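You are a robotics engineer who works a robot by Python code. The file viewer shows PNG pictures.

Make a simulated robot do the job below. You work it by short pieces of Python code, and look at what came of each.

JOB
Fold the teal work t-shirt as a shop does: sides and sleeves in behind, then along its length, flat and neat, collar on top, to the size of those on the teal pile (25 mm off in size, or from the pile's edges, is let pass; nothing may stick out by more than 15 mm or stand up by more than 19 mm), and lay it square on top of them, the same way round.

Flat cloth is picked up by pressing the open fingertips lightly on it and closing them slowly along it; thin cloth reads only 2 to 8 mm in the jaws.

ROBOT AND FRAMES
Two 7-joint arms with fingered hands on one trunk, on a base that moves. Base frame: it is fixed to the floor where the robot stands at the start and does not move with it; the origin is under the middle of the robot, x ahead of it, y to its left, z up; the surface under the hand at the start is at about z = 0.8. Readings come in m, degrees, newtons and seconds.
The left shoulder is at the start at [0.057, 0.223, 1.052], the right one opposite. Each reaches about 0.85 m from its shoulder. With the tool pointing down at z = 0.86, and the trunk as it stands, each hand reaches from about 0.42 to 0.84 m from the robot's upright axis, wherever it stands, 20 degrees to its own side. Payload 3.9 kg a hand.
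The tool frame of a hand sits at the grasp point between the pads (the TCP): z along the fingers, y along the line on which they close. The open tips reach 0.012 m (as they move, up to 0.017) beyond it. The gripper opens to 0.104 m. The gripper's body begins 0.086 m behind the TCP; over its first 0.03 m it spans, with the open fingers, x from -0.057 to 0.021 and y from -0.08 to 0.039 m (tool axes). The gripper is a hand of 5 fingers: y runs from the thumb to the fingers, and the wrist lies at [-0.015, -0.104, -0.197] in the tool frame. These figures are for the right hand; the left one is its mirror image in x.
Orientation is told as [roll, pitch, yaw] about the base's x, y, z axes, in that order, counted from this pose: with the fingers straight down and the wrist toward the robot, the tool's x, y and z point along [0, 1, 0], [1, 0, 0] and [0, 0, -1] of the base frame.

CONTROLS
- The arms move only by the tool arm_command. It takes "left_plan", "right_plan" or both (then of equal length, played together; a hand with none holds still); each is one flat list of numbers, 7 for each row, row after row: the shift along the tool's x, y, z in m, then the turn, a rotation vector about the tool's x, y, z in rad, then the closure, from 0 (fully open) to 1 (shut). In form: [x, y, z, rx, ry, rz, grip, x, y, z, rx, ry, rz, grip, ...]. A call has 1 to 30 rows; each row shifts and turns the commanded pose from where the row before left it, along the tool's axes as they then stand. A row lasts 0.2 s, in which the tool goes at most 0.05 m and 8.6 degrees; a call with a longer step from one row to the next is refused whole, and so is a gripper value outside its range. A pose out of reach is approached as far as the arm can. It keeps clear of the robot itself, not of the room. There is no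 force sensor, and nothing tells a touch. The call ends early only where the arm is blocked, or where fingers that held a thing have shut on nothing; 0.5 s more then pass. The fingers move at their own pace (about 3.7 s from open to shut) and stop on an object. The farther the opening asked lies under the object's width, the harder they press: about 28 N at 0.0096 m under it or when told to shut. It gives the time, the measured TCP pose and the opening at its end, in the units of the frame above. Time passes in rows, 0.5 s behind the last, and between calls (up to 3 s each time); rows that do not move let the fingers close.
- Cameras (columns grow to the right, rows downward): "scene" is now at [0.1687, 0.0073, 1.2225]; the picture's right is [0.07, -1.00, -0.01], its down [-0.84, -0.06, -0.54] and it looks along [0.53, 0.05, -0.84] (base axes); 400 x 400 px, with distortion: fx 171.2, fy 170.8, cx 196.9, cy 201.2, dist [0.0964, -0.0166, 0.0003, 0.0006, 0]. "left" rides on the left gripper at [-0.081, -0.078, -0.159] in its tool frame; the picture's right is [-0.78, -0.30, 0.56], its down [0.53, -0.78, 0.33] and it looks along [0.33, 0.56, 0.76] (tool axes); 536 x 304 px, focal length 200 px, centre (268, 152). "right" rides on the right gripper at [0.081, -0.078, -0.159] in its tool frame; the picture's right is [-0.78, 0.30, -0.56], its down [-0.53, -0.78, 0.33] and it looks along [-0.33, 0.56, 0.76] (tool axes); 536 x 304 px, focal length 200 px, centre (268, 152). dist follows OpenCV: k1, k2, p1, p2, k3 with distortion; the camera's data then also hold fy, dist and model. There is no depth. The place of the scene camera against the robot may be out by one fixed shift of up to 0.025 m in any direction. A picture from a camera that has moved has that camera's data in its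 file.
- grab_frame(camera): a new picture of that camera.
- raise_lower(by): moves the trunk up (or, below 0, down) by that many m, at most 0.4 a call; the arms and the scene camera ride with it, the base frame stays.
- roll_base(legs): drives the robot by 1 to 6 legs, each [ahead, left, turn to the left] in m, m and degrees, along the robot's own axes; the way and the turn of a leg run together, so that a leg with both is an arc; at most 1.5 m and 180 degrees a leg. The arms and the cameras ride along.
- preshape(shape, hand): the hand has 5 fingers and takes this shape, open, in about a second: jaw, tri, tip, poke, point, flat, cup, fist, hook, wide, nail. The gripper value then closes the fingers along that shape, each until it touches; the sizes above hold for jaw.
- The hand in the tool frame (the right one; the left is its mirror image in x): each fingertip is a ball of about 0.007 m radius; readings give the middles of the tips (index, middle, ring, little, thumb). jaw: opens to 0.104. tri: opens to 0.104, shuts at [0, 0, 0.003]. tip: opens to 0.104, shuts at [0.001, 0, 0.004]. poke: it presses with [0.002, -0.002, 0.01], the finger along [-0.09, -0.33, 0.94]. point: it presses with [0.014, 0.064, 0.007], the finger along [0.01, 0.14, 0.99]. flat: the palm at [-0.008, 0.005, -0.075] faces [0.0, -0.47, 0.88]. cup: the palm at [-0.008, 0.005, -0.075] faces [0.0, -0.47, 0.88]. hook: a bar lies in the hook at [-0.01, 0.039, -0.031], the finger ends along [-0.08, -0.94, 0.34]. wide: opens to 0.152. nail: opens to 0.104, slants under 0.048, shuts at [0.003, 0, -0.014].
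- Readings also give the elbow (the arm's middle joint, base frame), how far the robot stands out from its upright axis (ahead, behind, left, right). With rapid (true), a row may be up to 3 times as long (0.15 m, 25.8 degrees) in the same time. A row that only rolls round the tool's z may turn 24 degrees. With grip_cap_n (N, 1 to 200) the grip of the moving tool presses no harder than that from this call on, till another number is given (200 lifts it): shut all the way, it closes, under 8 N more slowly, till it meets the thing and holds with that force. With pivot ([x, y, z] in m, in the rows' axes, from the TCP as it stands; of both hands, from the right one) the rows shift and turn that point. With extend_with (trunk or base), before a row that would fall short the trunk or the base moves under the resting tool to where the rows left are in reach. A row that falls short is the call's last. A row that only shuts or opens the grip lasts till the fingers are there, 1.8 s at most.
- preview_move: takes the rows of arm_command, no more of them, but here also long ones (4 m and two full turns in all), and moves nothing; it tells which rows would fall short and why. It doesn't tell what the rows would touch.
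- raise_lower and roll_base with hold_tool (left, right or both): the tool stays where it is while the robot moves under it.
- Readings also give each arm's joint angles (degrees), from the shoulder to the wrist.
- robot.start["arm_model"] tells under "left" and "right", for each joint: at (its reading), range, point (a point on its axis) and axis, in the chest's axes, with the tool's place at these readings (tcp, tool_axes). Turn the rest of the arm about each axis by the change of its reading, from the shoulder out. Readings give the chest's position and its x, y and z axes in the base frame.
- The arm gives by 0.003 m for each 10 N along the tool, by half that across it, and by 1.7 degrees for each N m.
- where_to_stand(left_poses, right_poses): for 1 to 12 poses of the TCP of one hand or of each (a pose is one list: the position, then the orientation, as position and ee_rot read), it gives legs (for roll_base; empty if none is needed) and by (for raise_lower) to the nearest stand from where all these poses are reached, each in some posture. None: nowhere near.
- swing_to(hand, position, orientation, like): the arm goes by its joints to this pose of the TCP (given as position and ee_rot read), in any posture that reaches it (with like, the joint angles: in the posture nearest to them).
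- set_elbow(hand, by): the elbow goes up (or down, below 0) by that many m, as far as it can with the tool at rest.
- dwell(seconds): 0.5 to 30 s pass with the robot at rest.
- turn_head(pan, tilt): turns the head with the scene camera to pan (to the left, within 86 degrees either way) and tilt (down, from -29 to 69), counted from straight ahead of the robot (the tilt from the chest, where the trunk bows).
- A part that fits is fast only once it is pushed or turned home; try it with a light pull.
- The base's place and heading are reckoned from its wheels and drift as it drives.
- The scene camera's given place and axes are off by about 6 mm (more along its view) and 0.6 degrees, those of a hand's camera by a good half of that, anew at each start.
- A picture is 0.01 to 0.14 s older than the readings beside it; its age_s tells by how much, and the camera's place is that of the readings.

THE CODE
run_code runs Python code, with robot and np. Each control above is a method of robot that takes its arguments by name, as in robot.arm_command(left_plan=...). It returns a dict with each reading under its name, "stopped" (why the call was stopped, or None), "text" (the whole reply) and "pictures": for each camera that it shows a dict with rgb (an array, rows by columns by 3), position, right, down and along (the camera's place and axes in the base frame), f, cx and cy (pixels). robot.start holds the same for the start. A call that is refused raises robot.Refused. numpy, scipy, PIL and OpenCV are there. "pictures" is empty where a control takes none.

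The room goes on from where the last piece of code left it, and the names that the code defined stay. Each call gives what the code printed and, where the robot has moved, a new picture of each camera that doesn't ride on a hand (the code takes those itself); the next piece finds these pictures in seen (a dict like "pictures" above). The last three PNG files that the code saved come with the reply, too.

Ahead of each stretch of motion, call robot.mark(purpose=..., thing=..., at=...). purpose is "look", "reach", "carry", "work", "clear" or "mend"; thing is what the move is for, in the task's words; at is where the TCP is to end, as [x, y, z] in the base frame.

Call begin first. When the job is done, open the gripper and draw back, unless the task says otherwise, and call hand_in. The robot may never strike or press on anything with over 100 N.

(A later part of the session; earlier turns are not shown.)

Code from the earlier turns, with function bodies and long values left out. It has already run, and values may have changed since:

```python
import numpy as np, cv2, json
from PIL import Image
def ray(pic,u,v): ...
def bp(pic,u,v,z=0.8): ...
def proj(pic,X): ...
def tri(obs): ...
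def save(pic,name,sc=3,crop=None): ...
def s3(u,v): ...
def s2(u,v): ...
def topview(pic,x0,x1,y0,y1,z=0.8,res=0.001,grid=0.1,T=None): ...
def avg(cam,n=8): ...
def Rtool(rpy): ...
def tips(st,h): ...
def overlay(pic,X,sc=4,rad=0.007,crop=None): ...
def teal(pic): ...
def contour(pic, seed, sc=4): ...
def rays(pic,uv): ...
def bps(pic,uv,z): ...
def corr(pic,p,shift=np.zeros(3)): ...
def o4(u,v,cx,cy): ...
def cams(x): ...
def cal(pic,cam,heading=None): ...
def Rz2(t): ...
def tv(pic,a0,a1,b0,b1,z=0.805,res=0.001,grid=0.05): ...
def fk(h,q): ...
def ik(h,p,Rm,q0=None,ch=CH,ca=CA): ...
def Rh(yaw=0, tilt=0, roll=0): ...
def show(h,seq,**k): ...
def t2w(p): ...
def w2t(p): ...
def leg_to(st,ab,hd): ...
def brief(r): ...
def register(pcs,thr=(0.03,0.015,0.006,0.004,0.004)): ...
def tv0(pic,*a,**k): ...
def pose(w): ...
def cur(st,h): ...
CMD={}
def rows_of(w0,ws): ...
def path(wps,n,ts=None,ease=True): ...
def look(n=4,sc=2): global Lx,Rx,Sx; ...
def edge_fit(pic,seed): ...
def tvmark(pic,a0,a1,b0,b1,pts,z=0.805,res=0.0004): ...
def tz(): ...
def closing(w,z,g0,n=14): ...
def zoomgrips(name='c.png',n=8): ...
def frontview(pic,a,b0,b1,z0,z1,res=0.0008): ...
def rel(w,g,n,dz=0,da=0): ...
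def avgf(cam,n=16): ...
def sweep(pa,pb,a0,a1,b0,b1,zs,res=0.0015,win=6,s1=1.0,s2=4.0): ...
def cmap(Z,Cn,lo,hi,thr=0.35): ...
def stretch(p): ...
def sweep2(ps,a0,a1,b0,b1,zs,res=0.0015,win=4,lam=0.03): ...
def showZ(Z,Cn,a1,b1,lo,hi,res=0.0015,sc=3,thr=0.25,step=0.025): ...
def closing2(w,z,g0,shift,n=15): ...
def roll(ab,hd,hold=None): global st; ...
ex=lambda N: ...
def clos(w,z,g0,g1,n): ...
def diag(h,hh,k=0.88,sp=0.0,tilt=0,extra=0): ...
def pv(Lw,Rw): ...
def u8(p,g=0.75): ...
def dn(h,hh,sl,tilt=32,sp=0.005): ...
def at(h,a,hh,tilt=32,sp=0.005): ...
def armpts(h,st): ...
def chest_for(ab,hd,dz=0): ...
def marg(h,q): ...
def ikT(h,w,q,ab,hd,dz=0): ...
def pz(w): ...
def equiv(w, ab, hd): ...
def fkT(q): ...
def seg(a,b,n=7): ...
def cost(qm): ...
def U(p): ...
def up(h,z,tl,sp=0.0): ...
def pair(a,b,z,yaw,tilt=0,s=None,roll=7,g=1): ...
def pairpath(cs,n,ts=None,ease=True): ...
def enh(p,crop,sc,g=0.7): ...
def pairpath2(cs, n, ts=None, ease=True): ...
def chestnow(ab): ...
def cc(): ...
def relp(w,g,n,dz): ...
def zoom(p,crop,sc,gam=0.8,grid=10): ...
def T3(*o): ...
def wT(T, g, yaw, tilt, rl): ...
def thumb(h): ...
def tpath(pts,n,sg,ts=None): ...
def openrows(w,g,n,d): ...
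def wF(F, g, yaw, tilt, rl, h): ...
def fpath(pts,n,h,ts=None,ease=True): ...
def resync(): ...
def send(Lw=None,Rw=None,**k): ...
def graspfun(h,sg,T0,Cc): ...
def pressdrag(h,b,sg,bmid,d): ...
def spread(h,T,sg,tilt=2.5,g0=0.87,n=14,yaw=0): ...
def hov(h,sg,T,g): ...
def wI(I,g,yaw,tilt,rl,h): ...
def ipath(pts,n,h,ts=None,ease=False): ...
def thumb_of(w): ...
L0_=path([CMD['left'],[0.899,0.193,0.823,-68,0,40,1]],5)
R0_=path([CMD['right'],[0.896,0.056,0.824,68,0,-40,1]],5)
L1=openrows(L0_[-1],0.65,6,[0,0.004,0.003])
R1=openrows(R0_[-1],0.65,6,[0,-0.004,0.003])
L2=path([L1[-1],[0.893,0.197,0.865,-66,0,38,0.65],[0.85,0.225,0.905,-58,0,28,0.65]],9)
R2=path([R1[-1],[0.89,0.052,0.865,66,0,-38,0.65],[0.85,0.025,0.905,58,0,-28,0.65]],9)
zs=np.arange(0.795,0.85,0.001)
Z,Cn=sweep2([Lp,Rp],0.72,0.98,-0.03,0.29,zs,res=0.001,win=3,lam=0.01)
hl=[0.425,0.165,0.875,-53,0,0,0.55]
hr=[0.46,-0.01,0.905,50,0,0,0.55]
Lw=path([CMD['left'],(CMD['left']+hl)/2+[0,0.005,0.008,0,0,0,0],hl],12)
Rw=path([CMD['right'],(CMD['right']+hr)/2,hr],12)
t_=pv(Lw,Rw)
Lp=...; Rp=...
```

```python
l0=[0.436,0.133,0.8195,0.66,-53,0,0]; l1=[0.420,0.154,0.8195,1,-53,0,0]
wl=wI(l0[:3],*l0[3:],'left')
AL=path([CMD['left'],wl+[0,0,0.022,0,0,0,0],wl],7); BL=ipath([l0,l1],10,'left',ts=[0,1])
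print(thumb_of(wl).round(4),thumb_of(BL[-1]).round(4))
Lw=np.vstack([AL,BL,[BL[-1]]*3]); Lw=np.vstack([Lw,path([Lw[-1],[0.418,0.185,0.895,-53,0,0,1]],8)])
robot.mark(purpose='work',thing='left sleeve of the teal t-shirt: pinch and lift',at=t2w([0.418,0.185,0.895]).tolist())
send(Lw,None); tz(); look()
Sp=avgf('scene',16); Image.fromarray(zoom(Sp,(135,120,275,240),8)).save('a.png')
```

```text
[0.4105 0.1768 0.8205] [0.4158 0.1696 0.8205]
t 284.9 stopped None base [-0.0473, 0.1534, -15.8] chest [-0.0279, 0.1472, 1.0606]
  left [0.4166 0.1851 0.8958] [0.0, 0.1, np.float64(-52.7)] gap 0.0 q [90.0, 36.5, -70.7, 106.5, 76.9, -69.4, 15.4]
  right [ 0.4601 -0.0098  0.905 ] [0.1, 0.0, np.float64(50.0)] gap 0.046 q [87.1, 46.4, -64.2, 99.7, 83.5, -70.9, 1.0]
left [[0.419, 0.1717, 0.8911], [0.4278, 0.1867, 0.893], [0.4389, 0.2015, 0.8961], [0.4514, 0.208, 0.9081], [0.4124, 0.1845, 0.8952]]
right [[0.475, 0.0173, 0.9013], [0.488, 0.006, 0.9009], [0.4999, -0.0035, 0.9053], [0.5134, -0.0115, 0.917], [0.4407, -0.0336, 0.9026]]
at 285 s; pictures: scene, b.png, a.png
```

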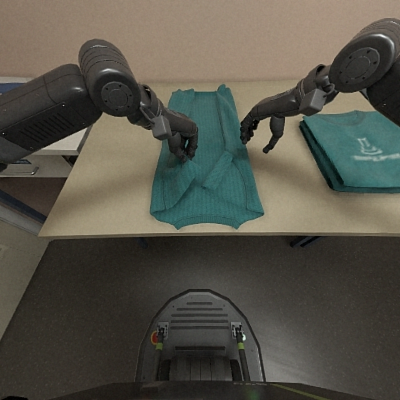

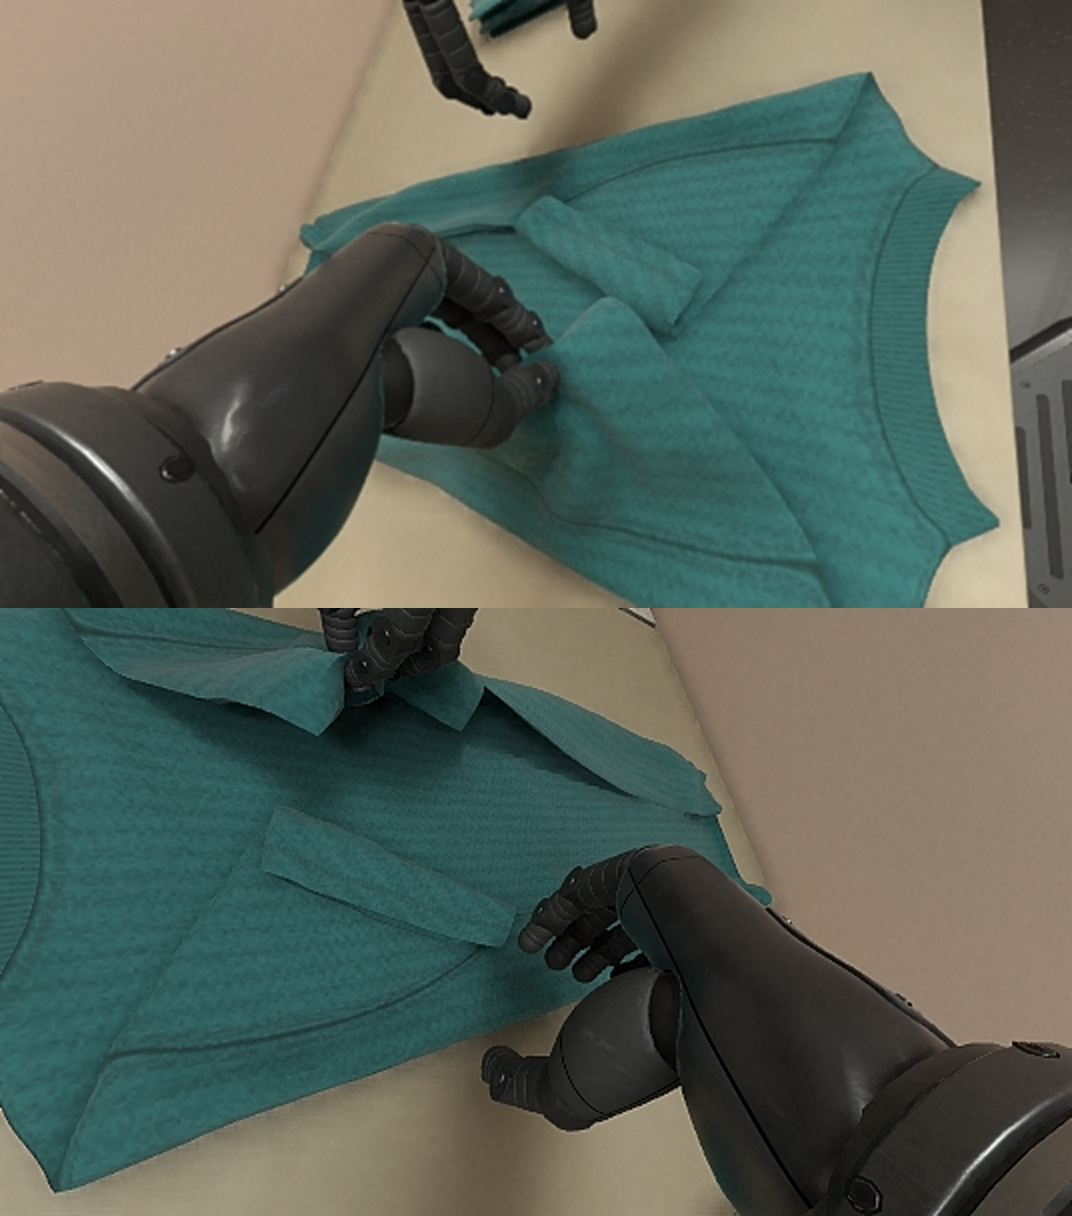

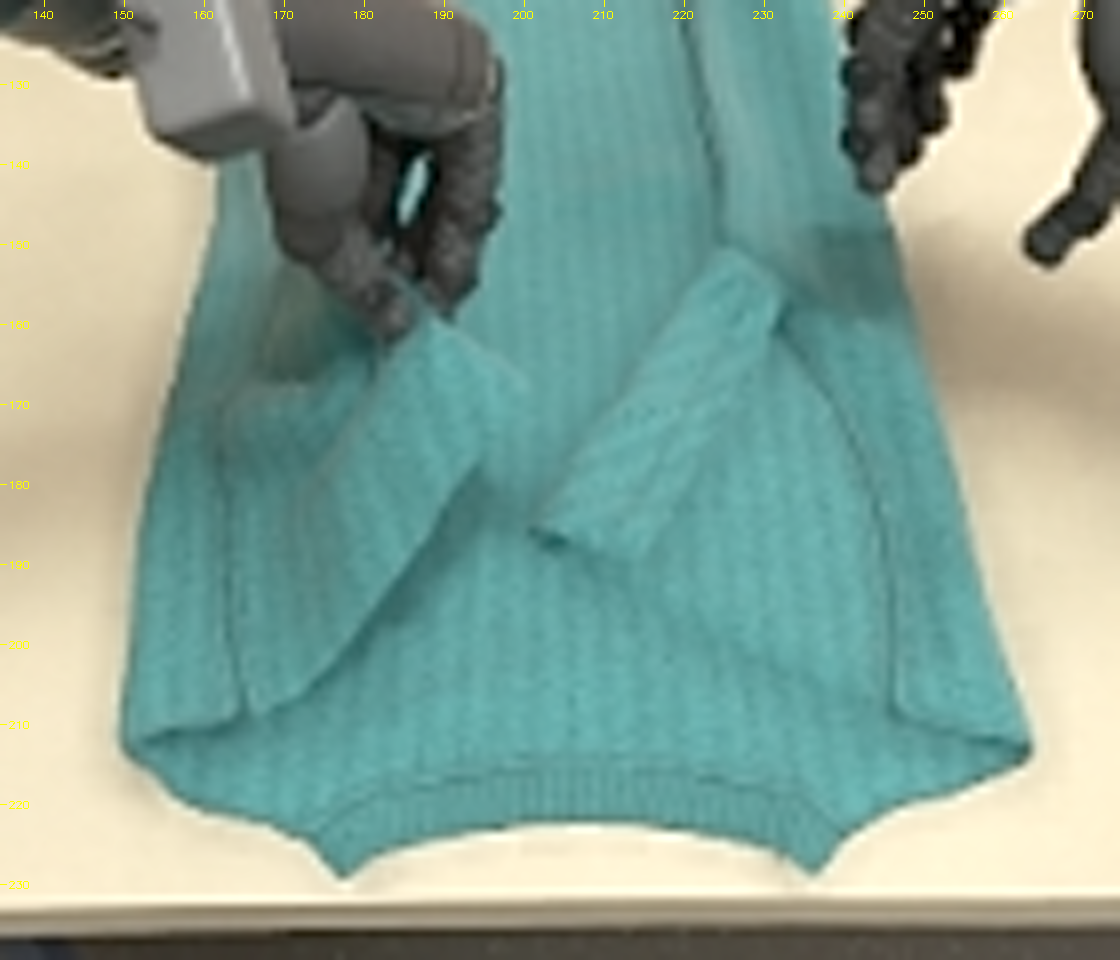

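```python
r0=[0.434,0.129,0.814,0.66,60,0,0]; r1=[0.421,0.104,0.814,1,60,0,0]
wr=wI(r0[:3],*r0[3:],'right')
Lw=path([CMD['left'],[0.418,0.235,0.925,-53,0,0,1],[0.418,0.272,0.935,-53,0,0,1]],12)
Rw=path([CMD['right'],[0.44,0.04,0.885,55,0,0,0.62],wr+[0,-0.003,0.03,0,0,0,0]],12)
t_=pv(Lw,Rw); print(t_)
if t_.startswith('every'):
    robot.mark(purpose='reach',thing='right sleeve of the teal t-shirt',at=t2w(wr[:3]).tolist())
    send(Lw,Rw); tz(); look()
    Lp=avgf('left',12); Rp=avgf('right',12)
    ims=[tv(U(p),0.26,0.62,-0.06,0.32,z=0.815,res=0.0006) for p in (Lp,Rp)]
    Image.fromarray(np.hstack(ims)).save('c.png')
```

```text
every row is in reach
t 288.6 stopped None base [-0.0473, 0.1534, -15.8] chest [-0.0274, 0.1479, 1.0597]
  left [0.417  0.273  0.9351] [0.0, 0.1, np.float64(-52.7)] gap 0.0 q [92.2, 48.4, -65.6, 106.9, 88.1, -72.7, 4.3]
  right [0.4272 0.1013 0.847 ] [-0.2, -0.1, np.float64(59.8)] gap 0.0372 q [83.3, 34.6, -70.3, 102.5, 75.4, -65.8, 5.4]
left [[0.4194, 0.2596, 0.9304], [0.4282, 0.2746, 0.9323], [0.4393, 0.2894, 0.9354], [0.4518, 0.296, 0.9474], [0.4128, 0.2724, 0.9345]]
right [[0.4338, 0.1255, 0.8429], [0.4491, 0.1166, 0.8436], [0.4637, 0.1095, 0.8478], [0.4768, 0.1041, 0.86], [0.4139, 0.0788, 0.8445]]
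at 289 s; pictures: scene, a.png, b.png, c.png
```

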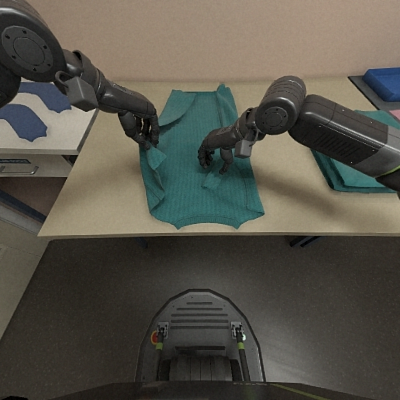

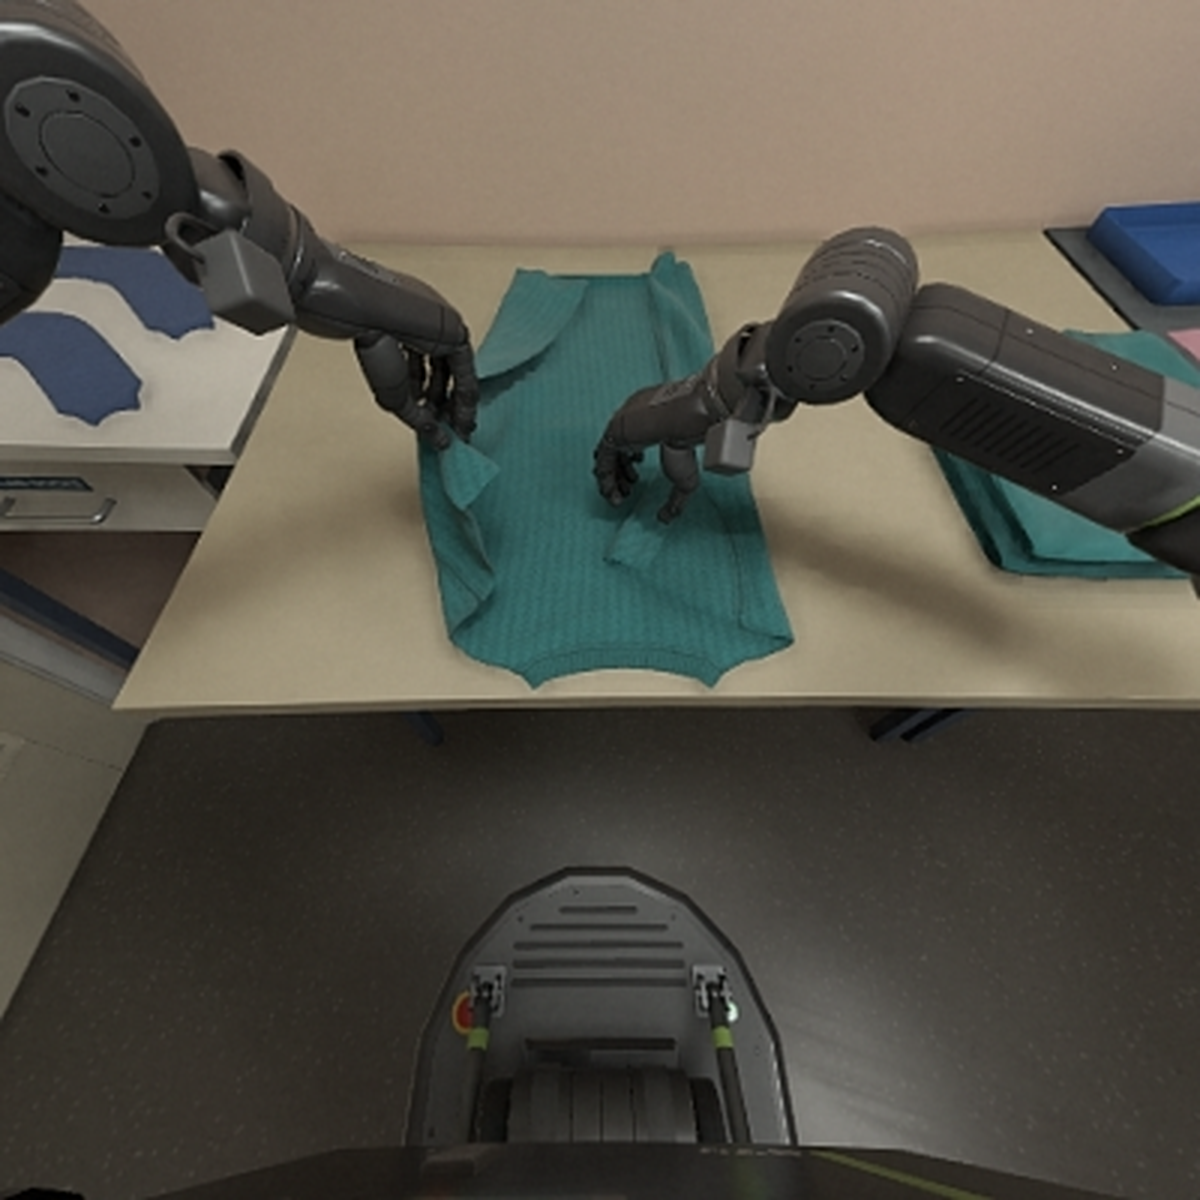

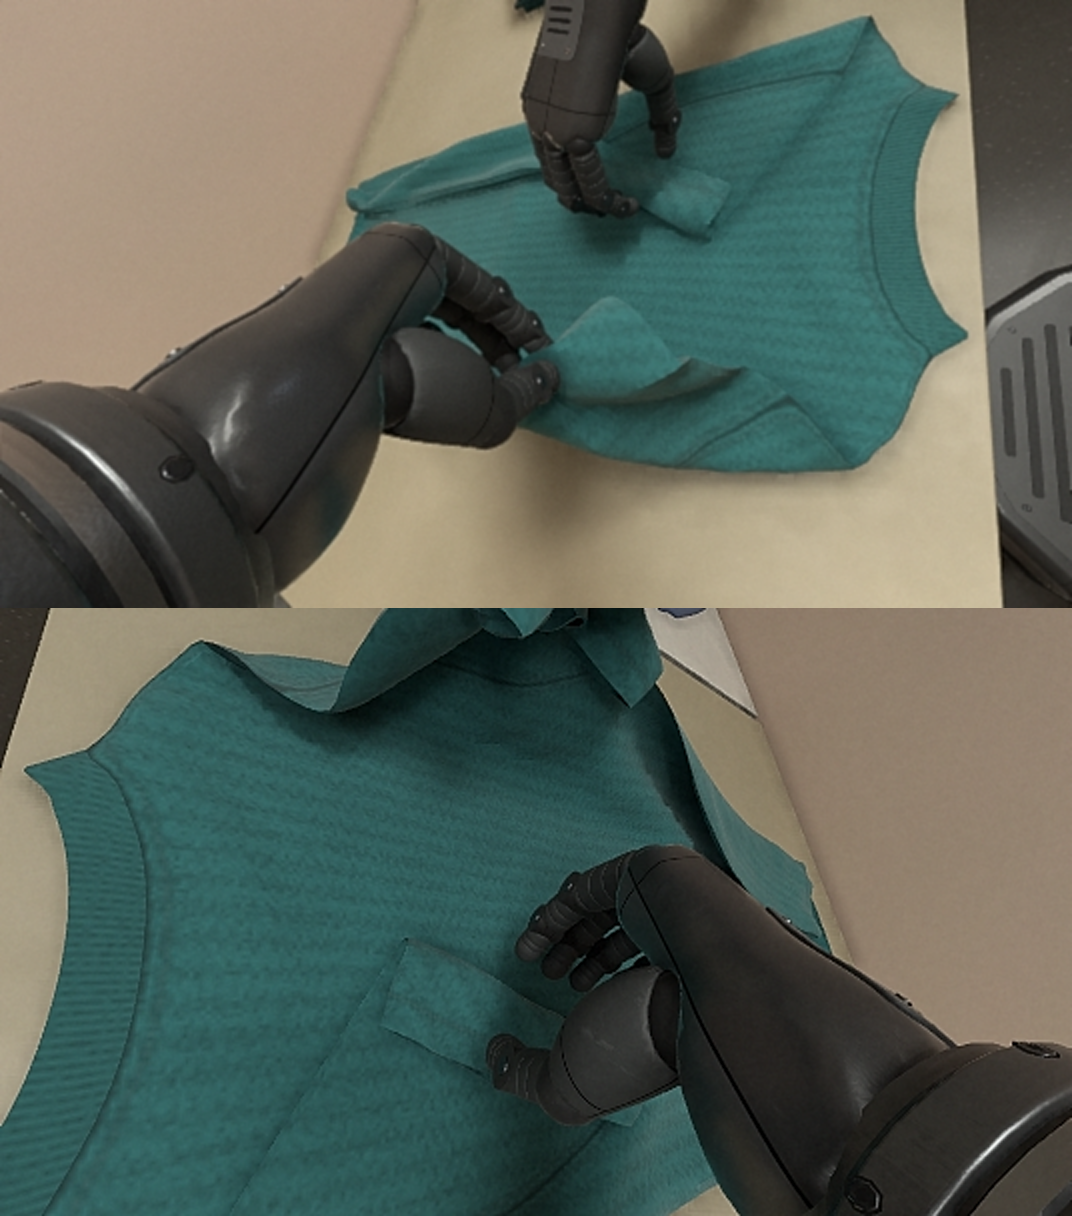

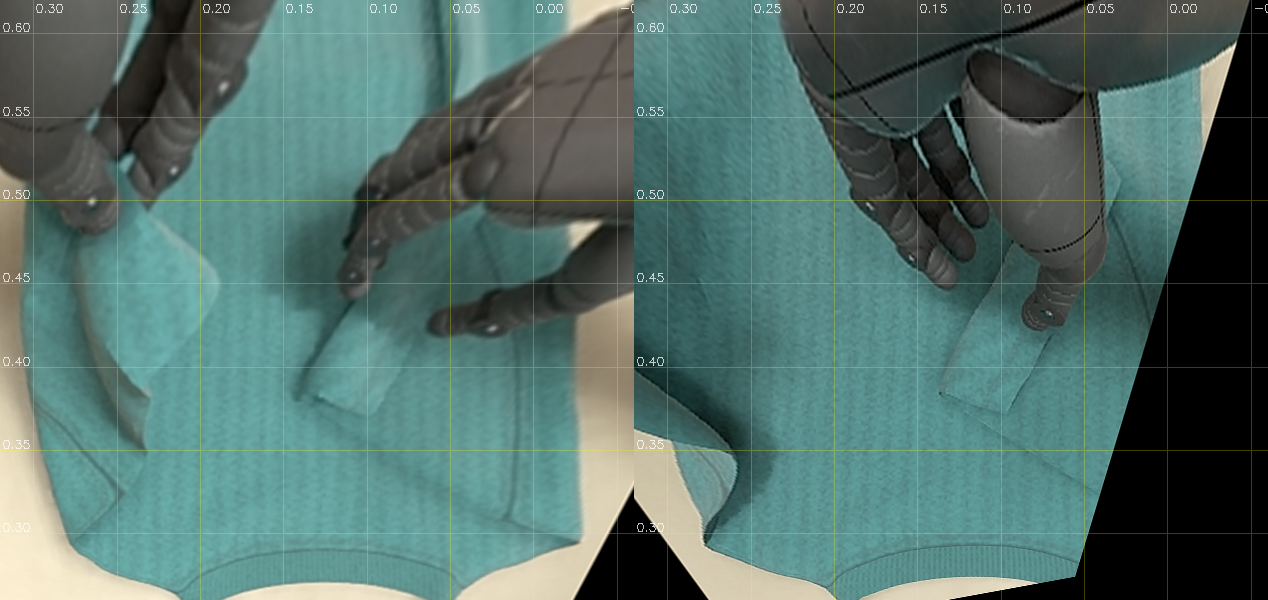

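```python
r0=[0.430,0.133,0.814,0.66,60,0,0]; r1=[0.417,0.108,0.814,1,60,0,0]
wr=wI(r0[:3],*r0[3:],'right')
AR=path([CMD['right'],wr],5); BR=ipath([r0,r1],10,'right',ts=[0,1])
Rw=np.vstack([AR,BR,[BR[-1]]*3]); w_=Rw[-1]
Rw=np.vstack([Rw,path([w_,w_+[0,0.004,0.04,0,0,0,0],w_+[0.002,0.024,0.035,0,0,0,0]],9)])
robot.mark(purpose='work',thing='right sleeve of the teal t-shirt: draw it across',at=t2w(Rw[-1,:3]).tolist())
send(None,Rw); tz(); look()
Lp=avgf('left',12); Rp=avgf('right',12); Sp=avgf('scene',12)
ims=[tv(U(p),0.24,0.66,-0.06,0.32,z=0.812,res=0.0007) for p in (Lp,Rp,Sp)]
Image.fromarray(np.hstack(ims)).save('c.png')
```

```text
t 294.5 stopped None base [-0.0473, 0.1534, -15.8] chest [-0.0274, 0.148, 1.0599]
  left [0.417  0.273  0.9352] [0.0, 0.1, np.float64(-52.7)] gap 0.0 q [92.1, 48.4, -65.7, 106.9, 88.0, -72.7, 4.3]
  right [0.4203 0.1232 0.8519] [-0.2, 0.0, np.float64(59.8)] gap 0.0013 q [84.2, 31.8, -71.0, 102.8, 73.8, -66.5, 9.0]
left [[0.4194, 0.2596, 0.9305], [0.4282, 0.2746, 0.9324], [0.4393, 0.2894, 0.9355], [0.4518, 0.296, 0.9475], [0.4128, 0.2724, 0.9346]]
right [[0.4205, 0.1342, 0.847], [0.435, 0.1278, 0.8471], [0.4455, 0.1114, 0.8525], [0.4591, 0.1064, 0.8641], [0.4229, 0.1222, 0.8528]]
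at 295 s; pictures: scene, a.png, b.png, c.png
```

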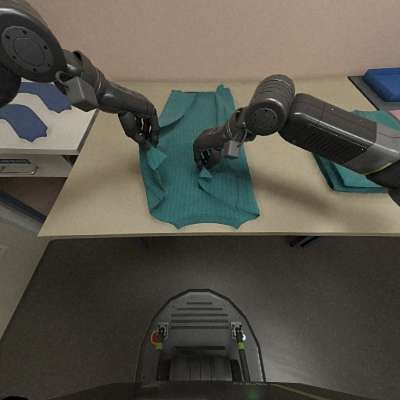

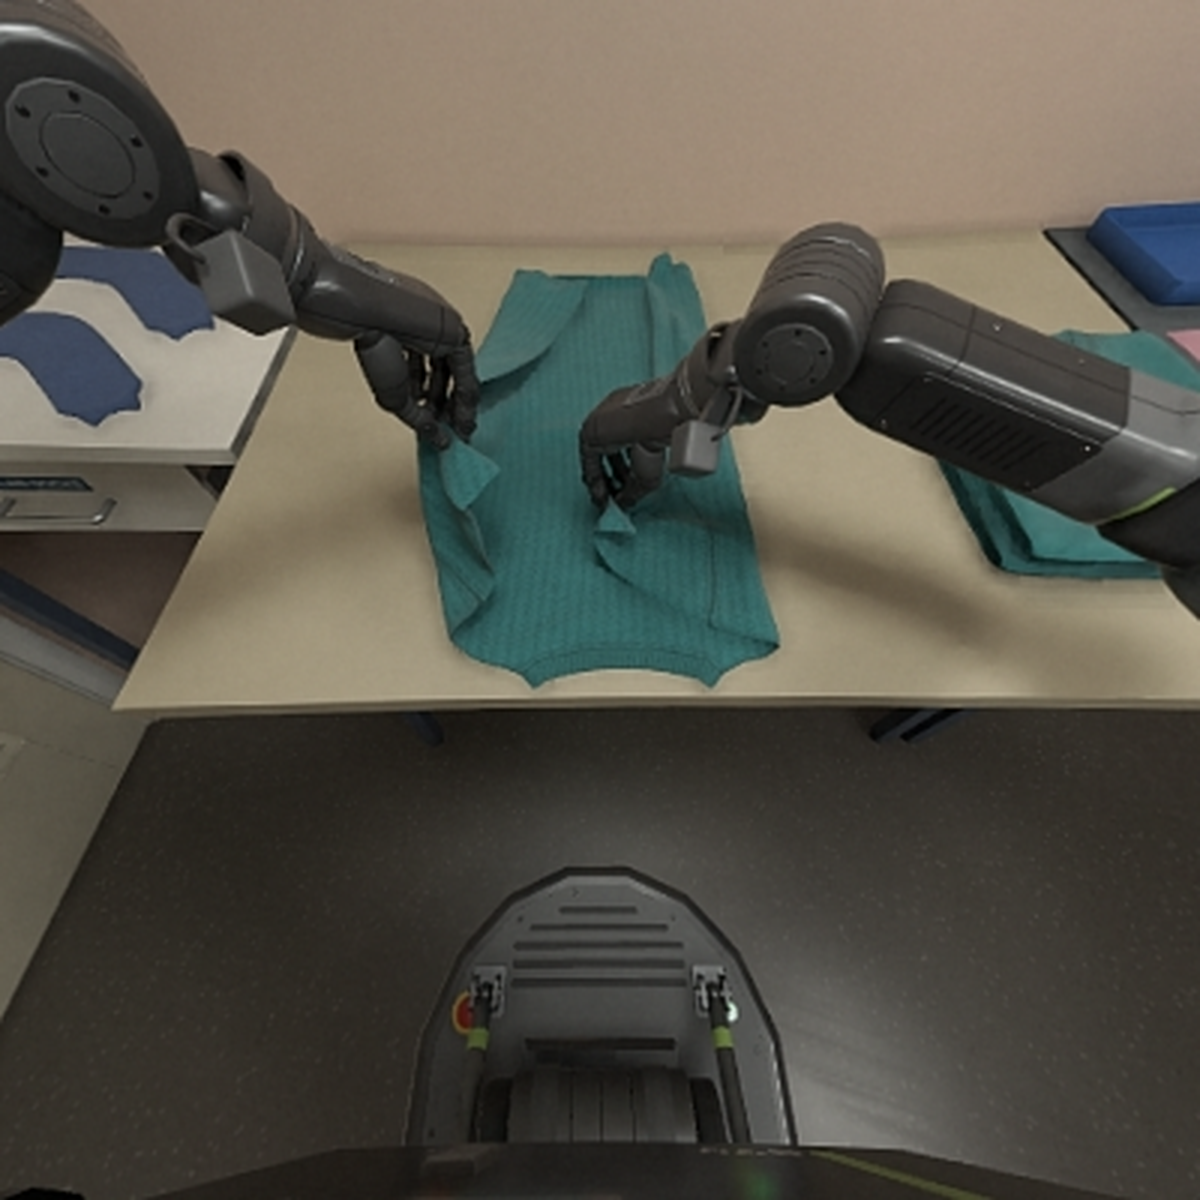

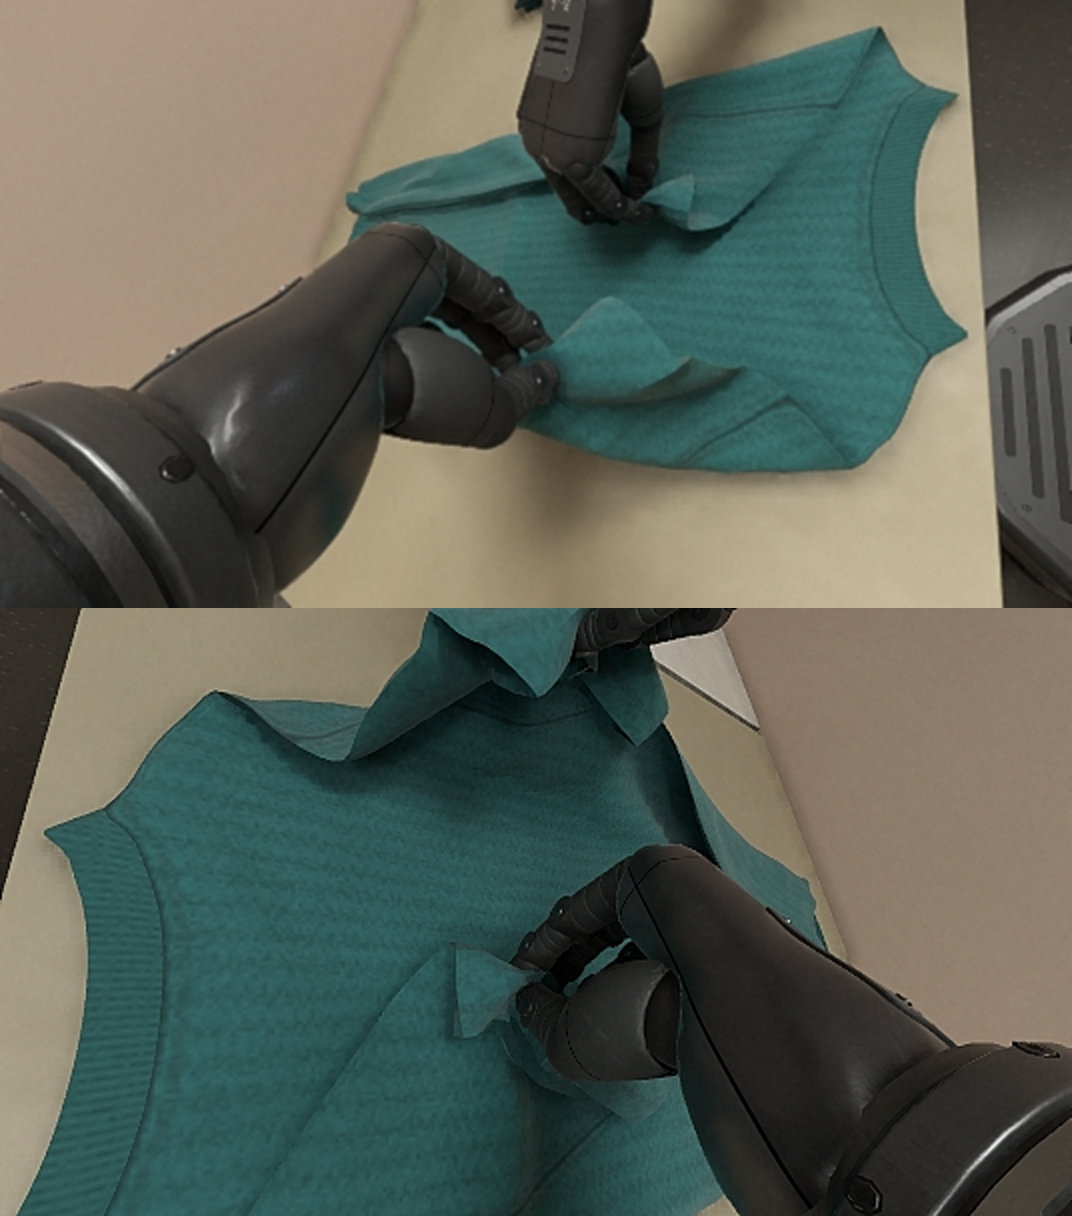

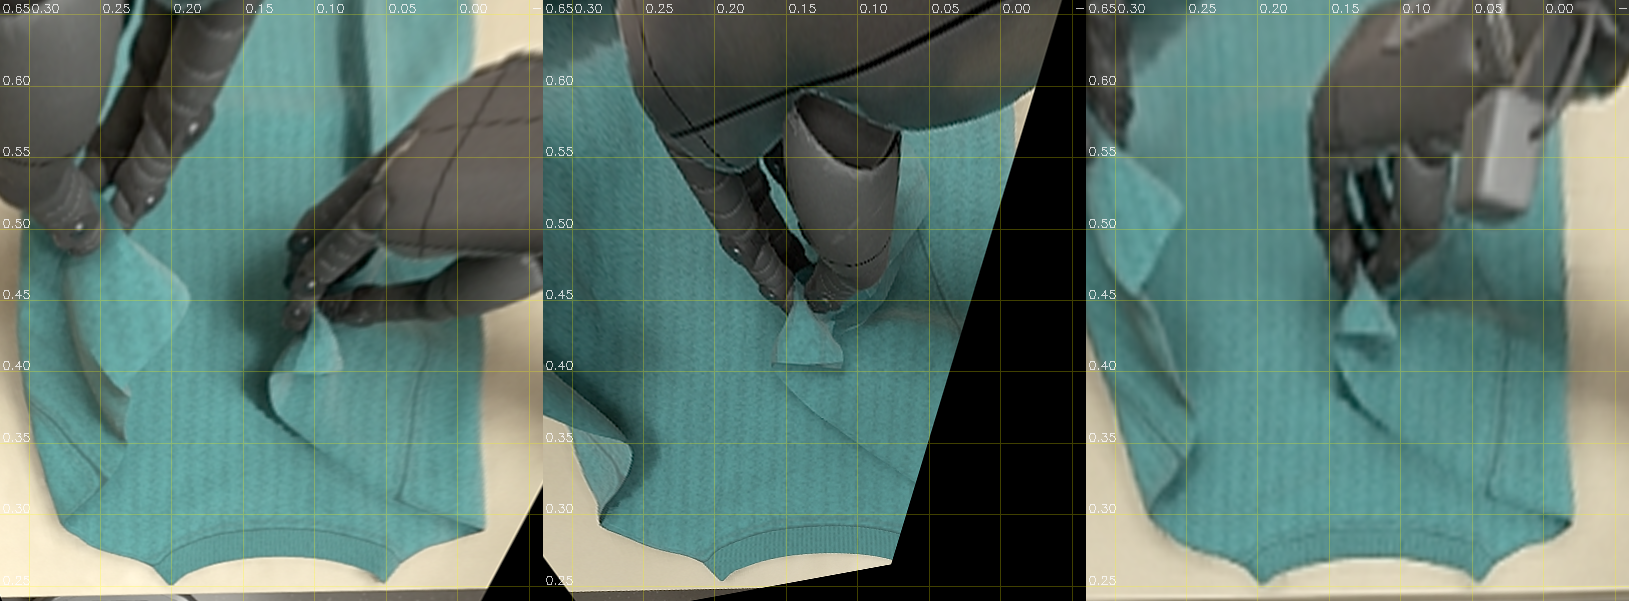

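```python
w_=CMD['right'].copy()
R0_=path([w_,w_+[0.002,0.016,-0.008,0,0,0,0],w_+[0.004,0.028,-0.031,0,0,0,0]],7)
R1=openrows(R0_[-1],0.68,6,[0,0,0.004])
R2=path([R1[-1],R1[-1]+[0.003,-0.005,0.04,0,0,0,0],[0.445,0.075,0.872,62,0,0,0.85]],9)
Rw=np.vstack([R0_,R1,R2])
robot.mark(purpose='work',thing='right sleeve of the teal t-shirt: lay it across the back',at=t2w(R0_[-1,:3]).tolist())
send(None,Rw); look()
Lp=avgf('left',12); Rp=avgf('right',12); Sp=avgf('scene',12)
ims=[tv(U(p),0.24,0.66,-0.06,0.32,z=0.812,res=0.0007) for p in (Lp,Rp,Sp)]
Image.fromarray(np.hstack(ims)).save('c.png')
```

```text
t 300.9 stopped None base [-0.0473, 0.1534, -15.8] chest [-0.0276, 0.1478, 1.0601]
  left [0.417  0.2729 0.9352] [0.0, 0.1, np.float64(-52.7)] gap 0.0 q [92.1, 48.4, -65.7, 106.9, 88.0, -72.6, 4.3]
  right [0.4439 0.0753 0.8723] [-0.1, -0.1, np.float64(61.9)] gap 0.0195 q [85.0, 36.4, -67.3, 98.5, 82.0, -68.2, -3.0]
at 301 s; pictures: scene, a.png, b.png, c.png
```

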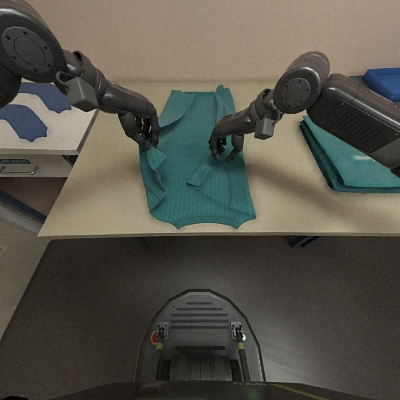

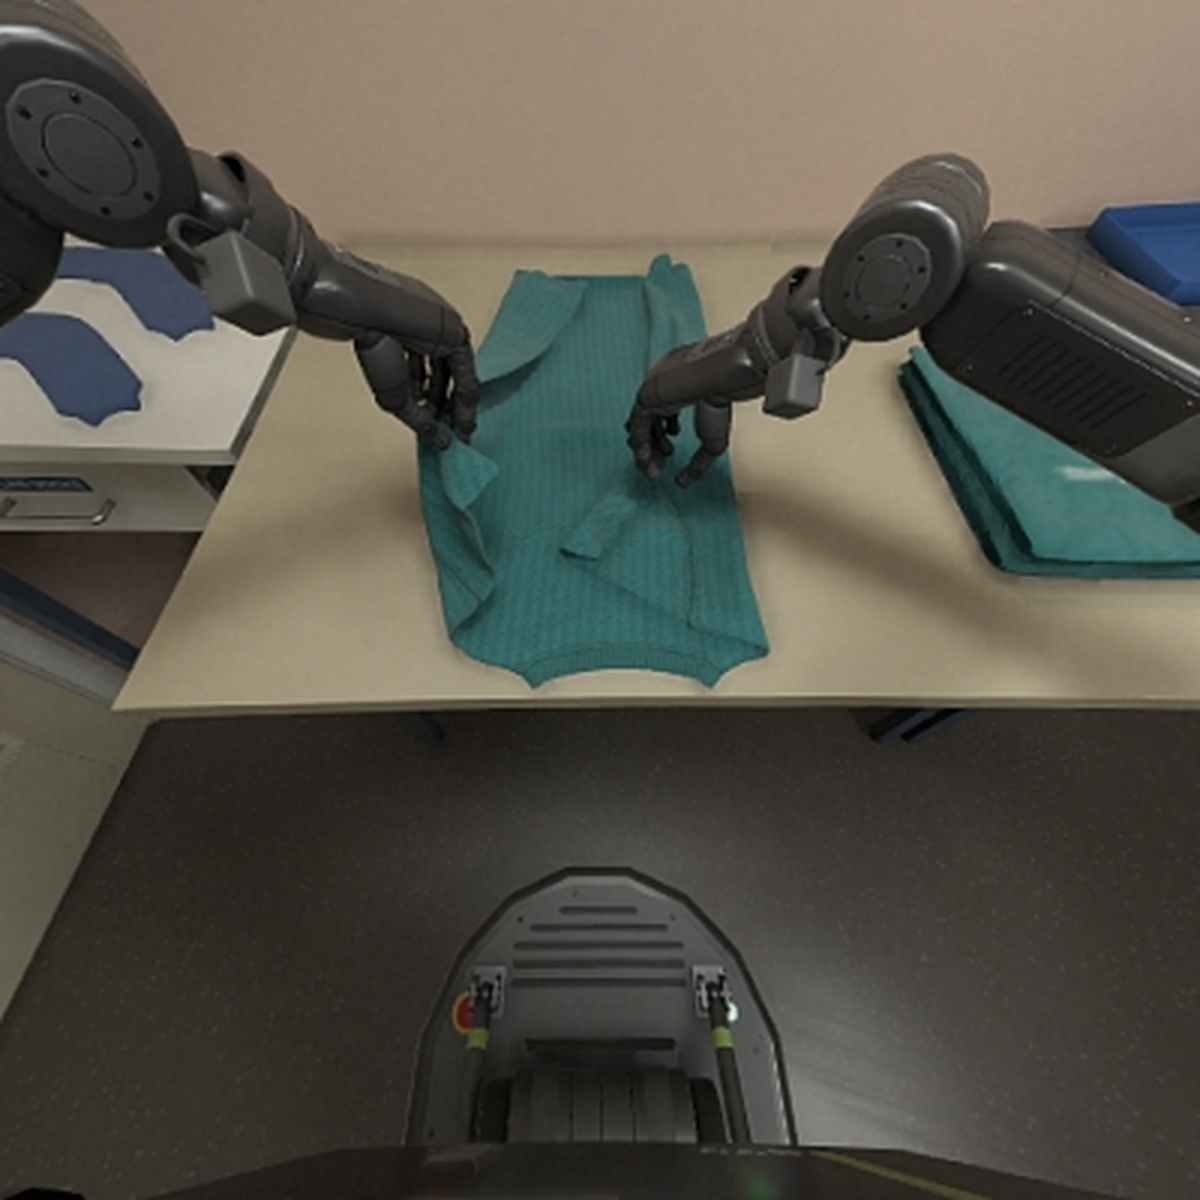

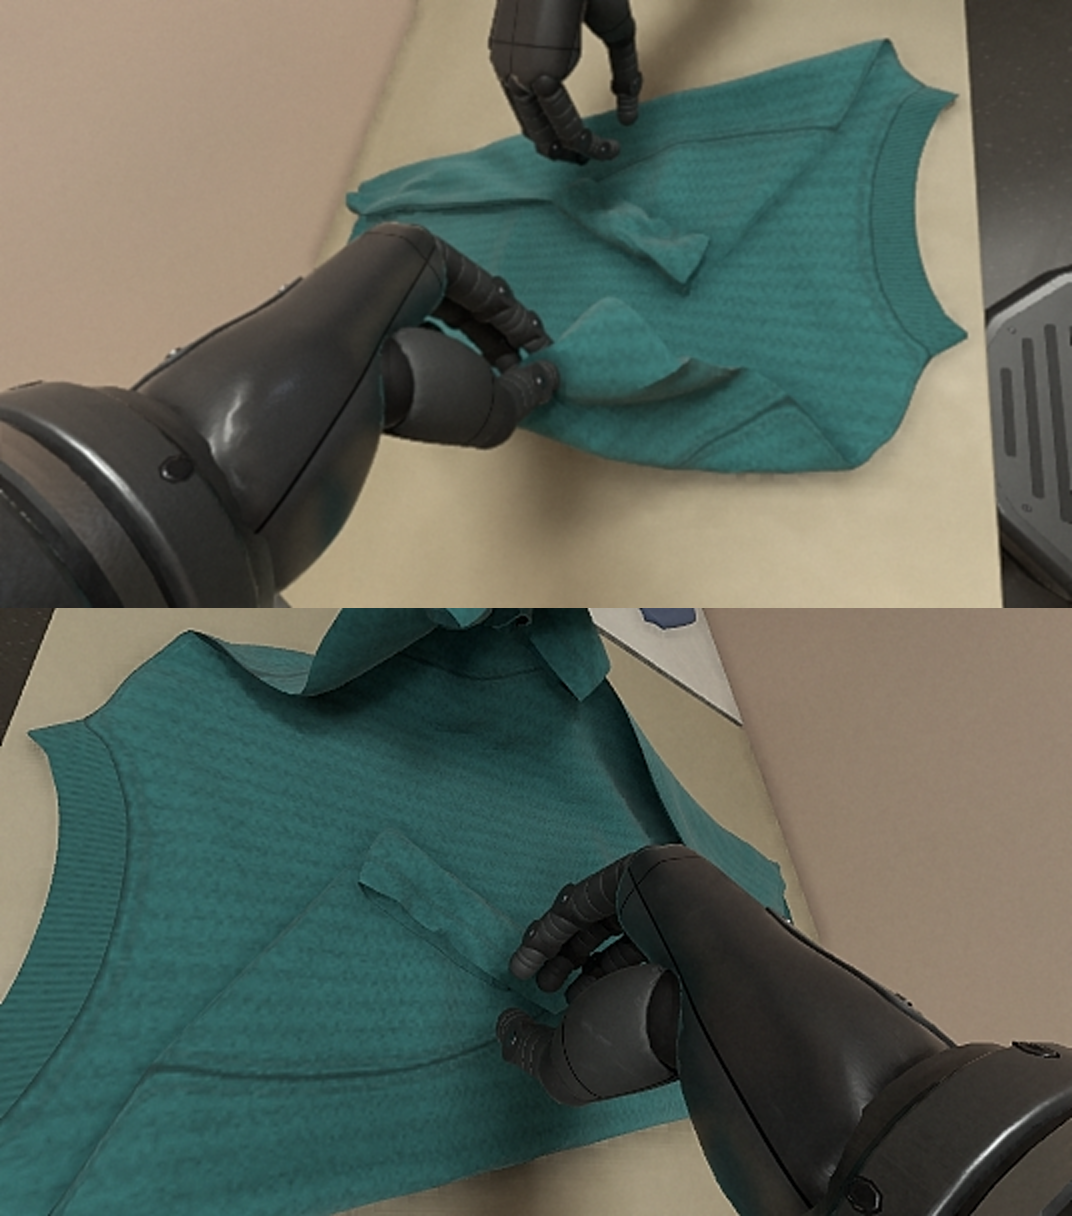

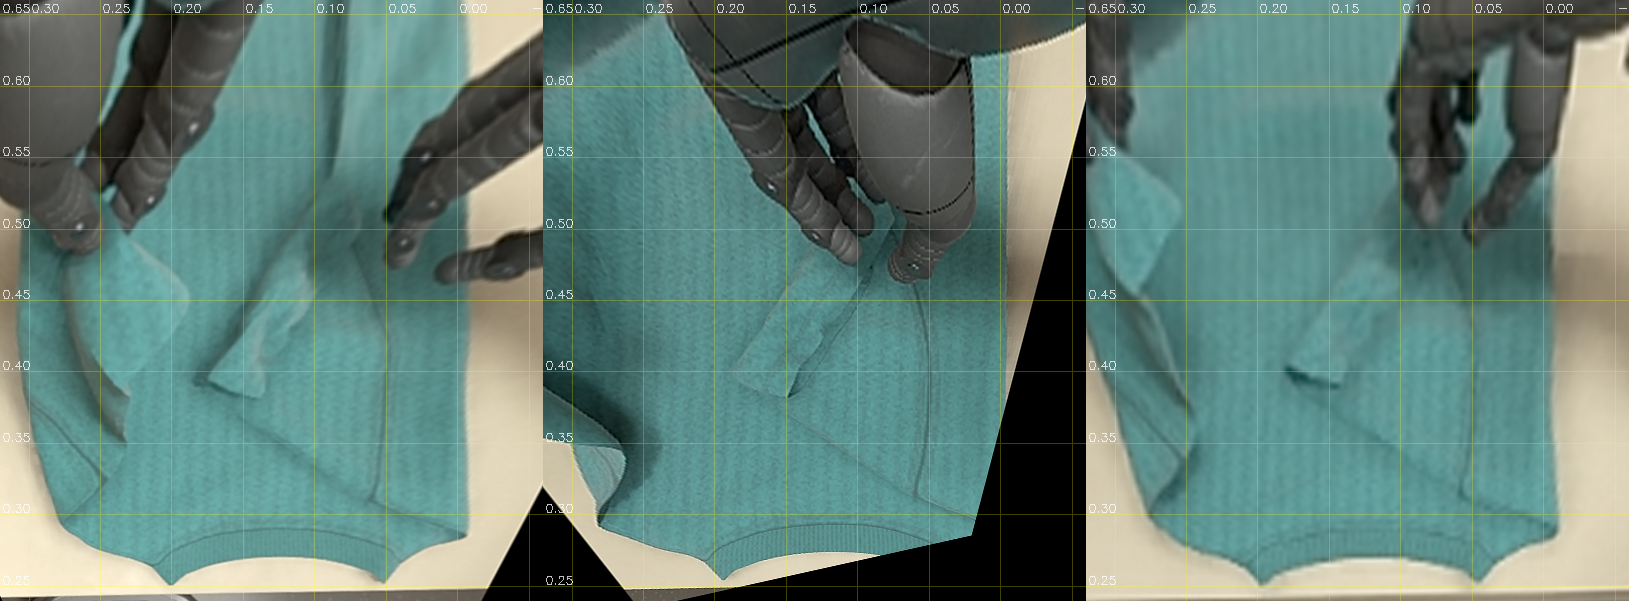

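```python
print(CMD)
look()
```

```text
{'left': array([  0.418,   0.272,   0.935, -53.   ,   0.   ,   0.   ,   1.   ]), 'right': array([ 0.445,  0.075,  0.872, 62.   ,  0.   ,  0.   ,  0.85 ])}
at 301 s; pictures: a.png, b.png
```

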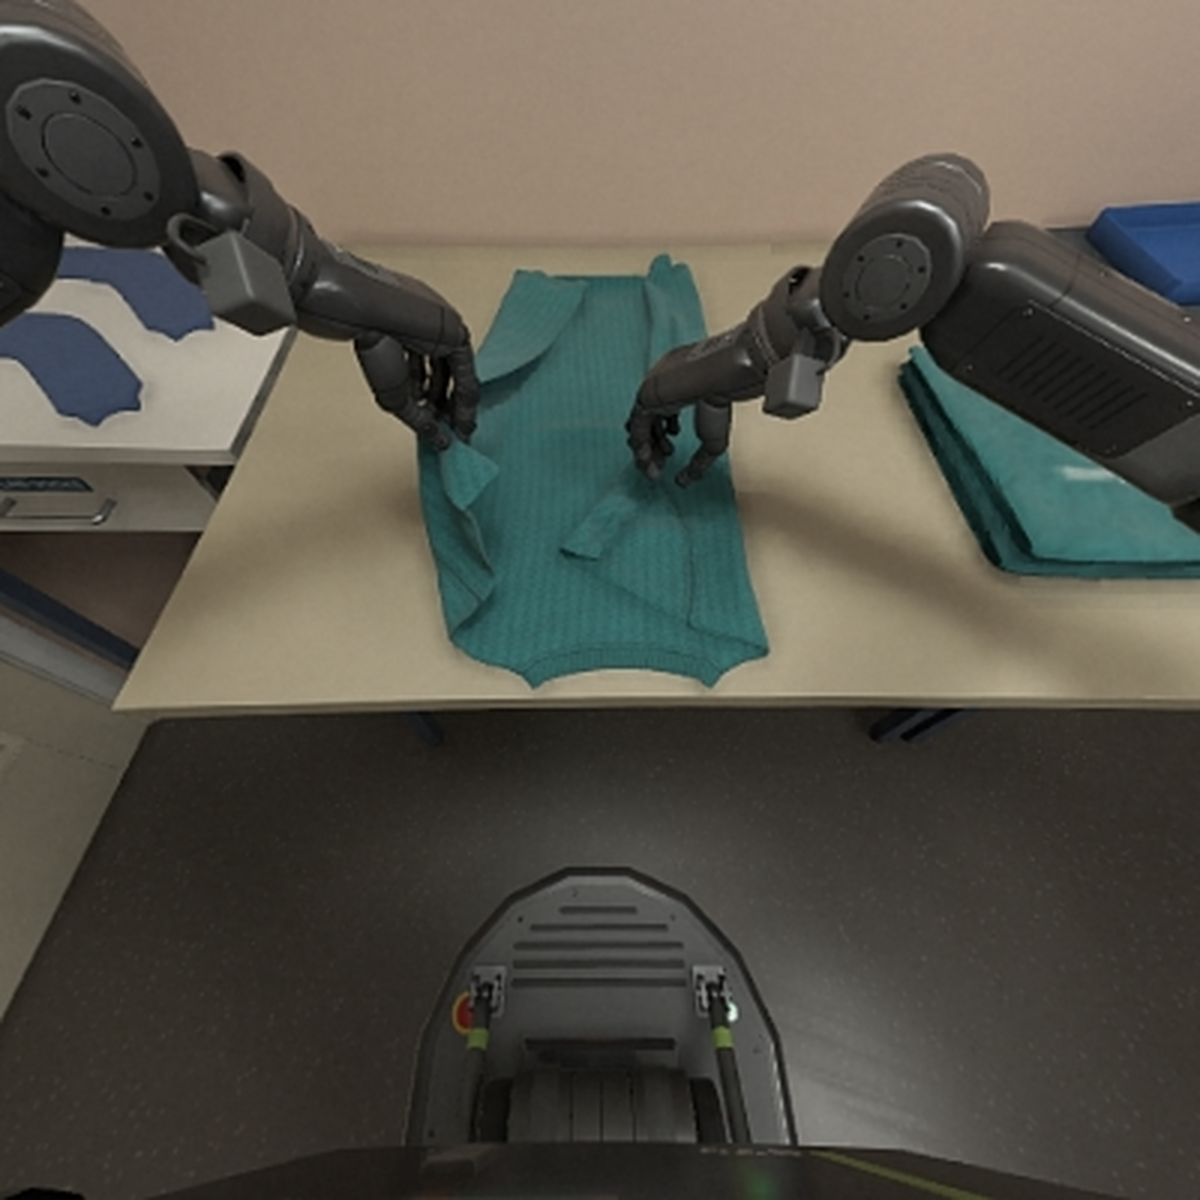

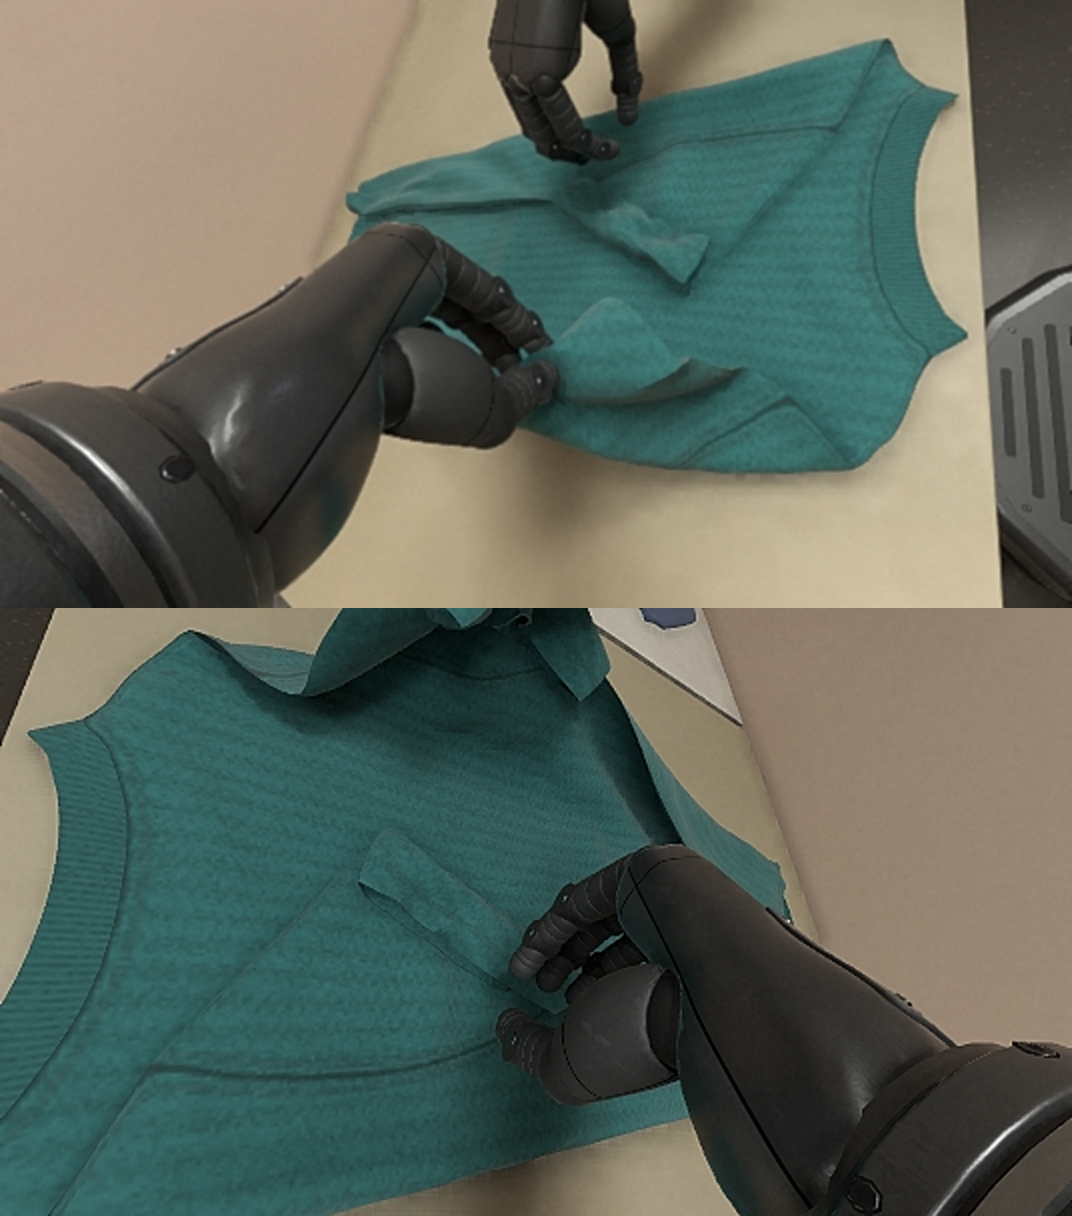

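```python
Sf=avgf('scene',12); Lf=avgf('left',8); Rf=avgf('right',8)
def U8(x): return np.clip(x,0,255).astype('uint8')
def gamma(x,m=170,g=0.8): return (np.clip(x.astype('f')/m,0,1)**g*255).astype('uint8')
ims=[gamma(tv(p,0.24,0.64,-0.05,0.33,z=0.815,res=0.0007)) for p in(Sf,Rf,Lf)]
Image.fromarray(np.hstack(ims)).save('c.png')
tz()
Z,Cn=sweep2([Sf,Rf,Lf],0.30,0.60,-0.02,0.22,np.arange(0.798,0.85,0.001),res=0.001,win=4,lam=0.01)
Image.fromarray(showZ(Z,Cn,0.60,0.22,0.8,0.84,res=0.001,sc=3,step=0.02)).save('d.png')
```

```text
left [[0.4194, 0.2595, 0.9305], [0.4282, 0.2745, 0.9324], [0.4393, 0.2893, 0.9355], [0.4518, 0.2959, 0.9475], [0.4128, 0.2723, 0.9346]]
right [[0.4442, 0.0897, 0.8695], [0.4609, 0.0828, 0.8695], [0.4756, 0.0755, 0.8725], [0.4894, 0.0705, 0.8844], [0.4397, 0.0688, 0.8722]]
at 301 s; pictures: c.png, d.png
```

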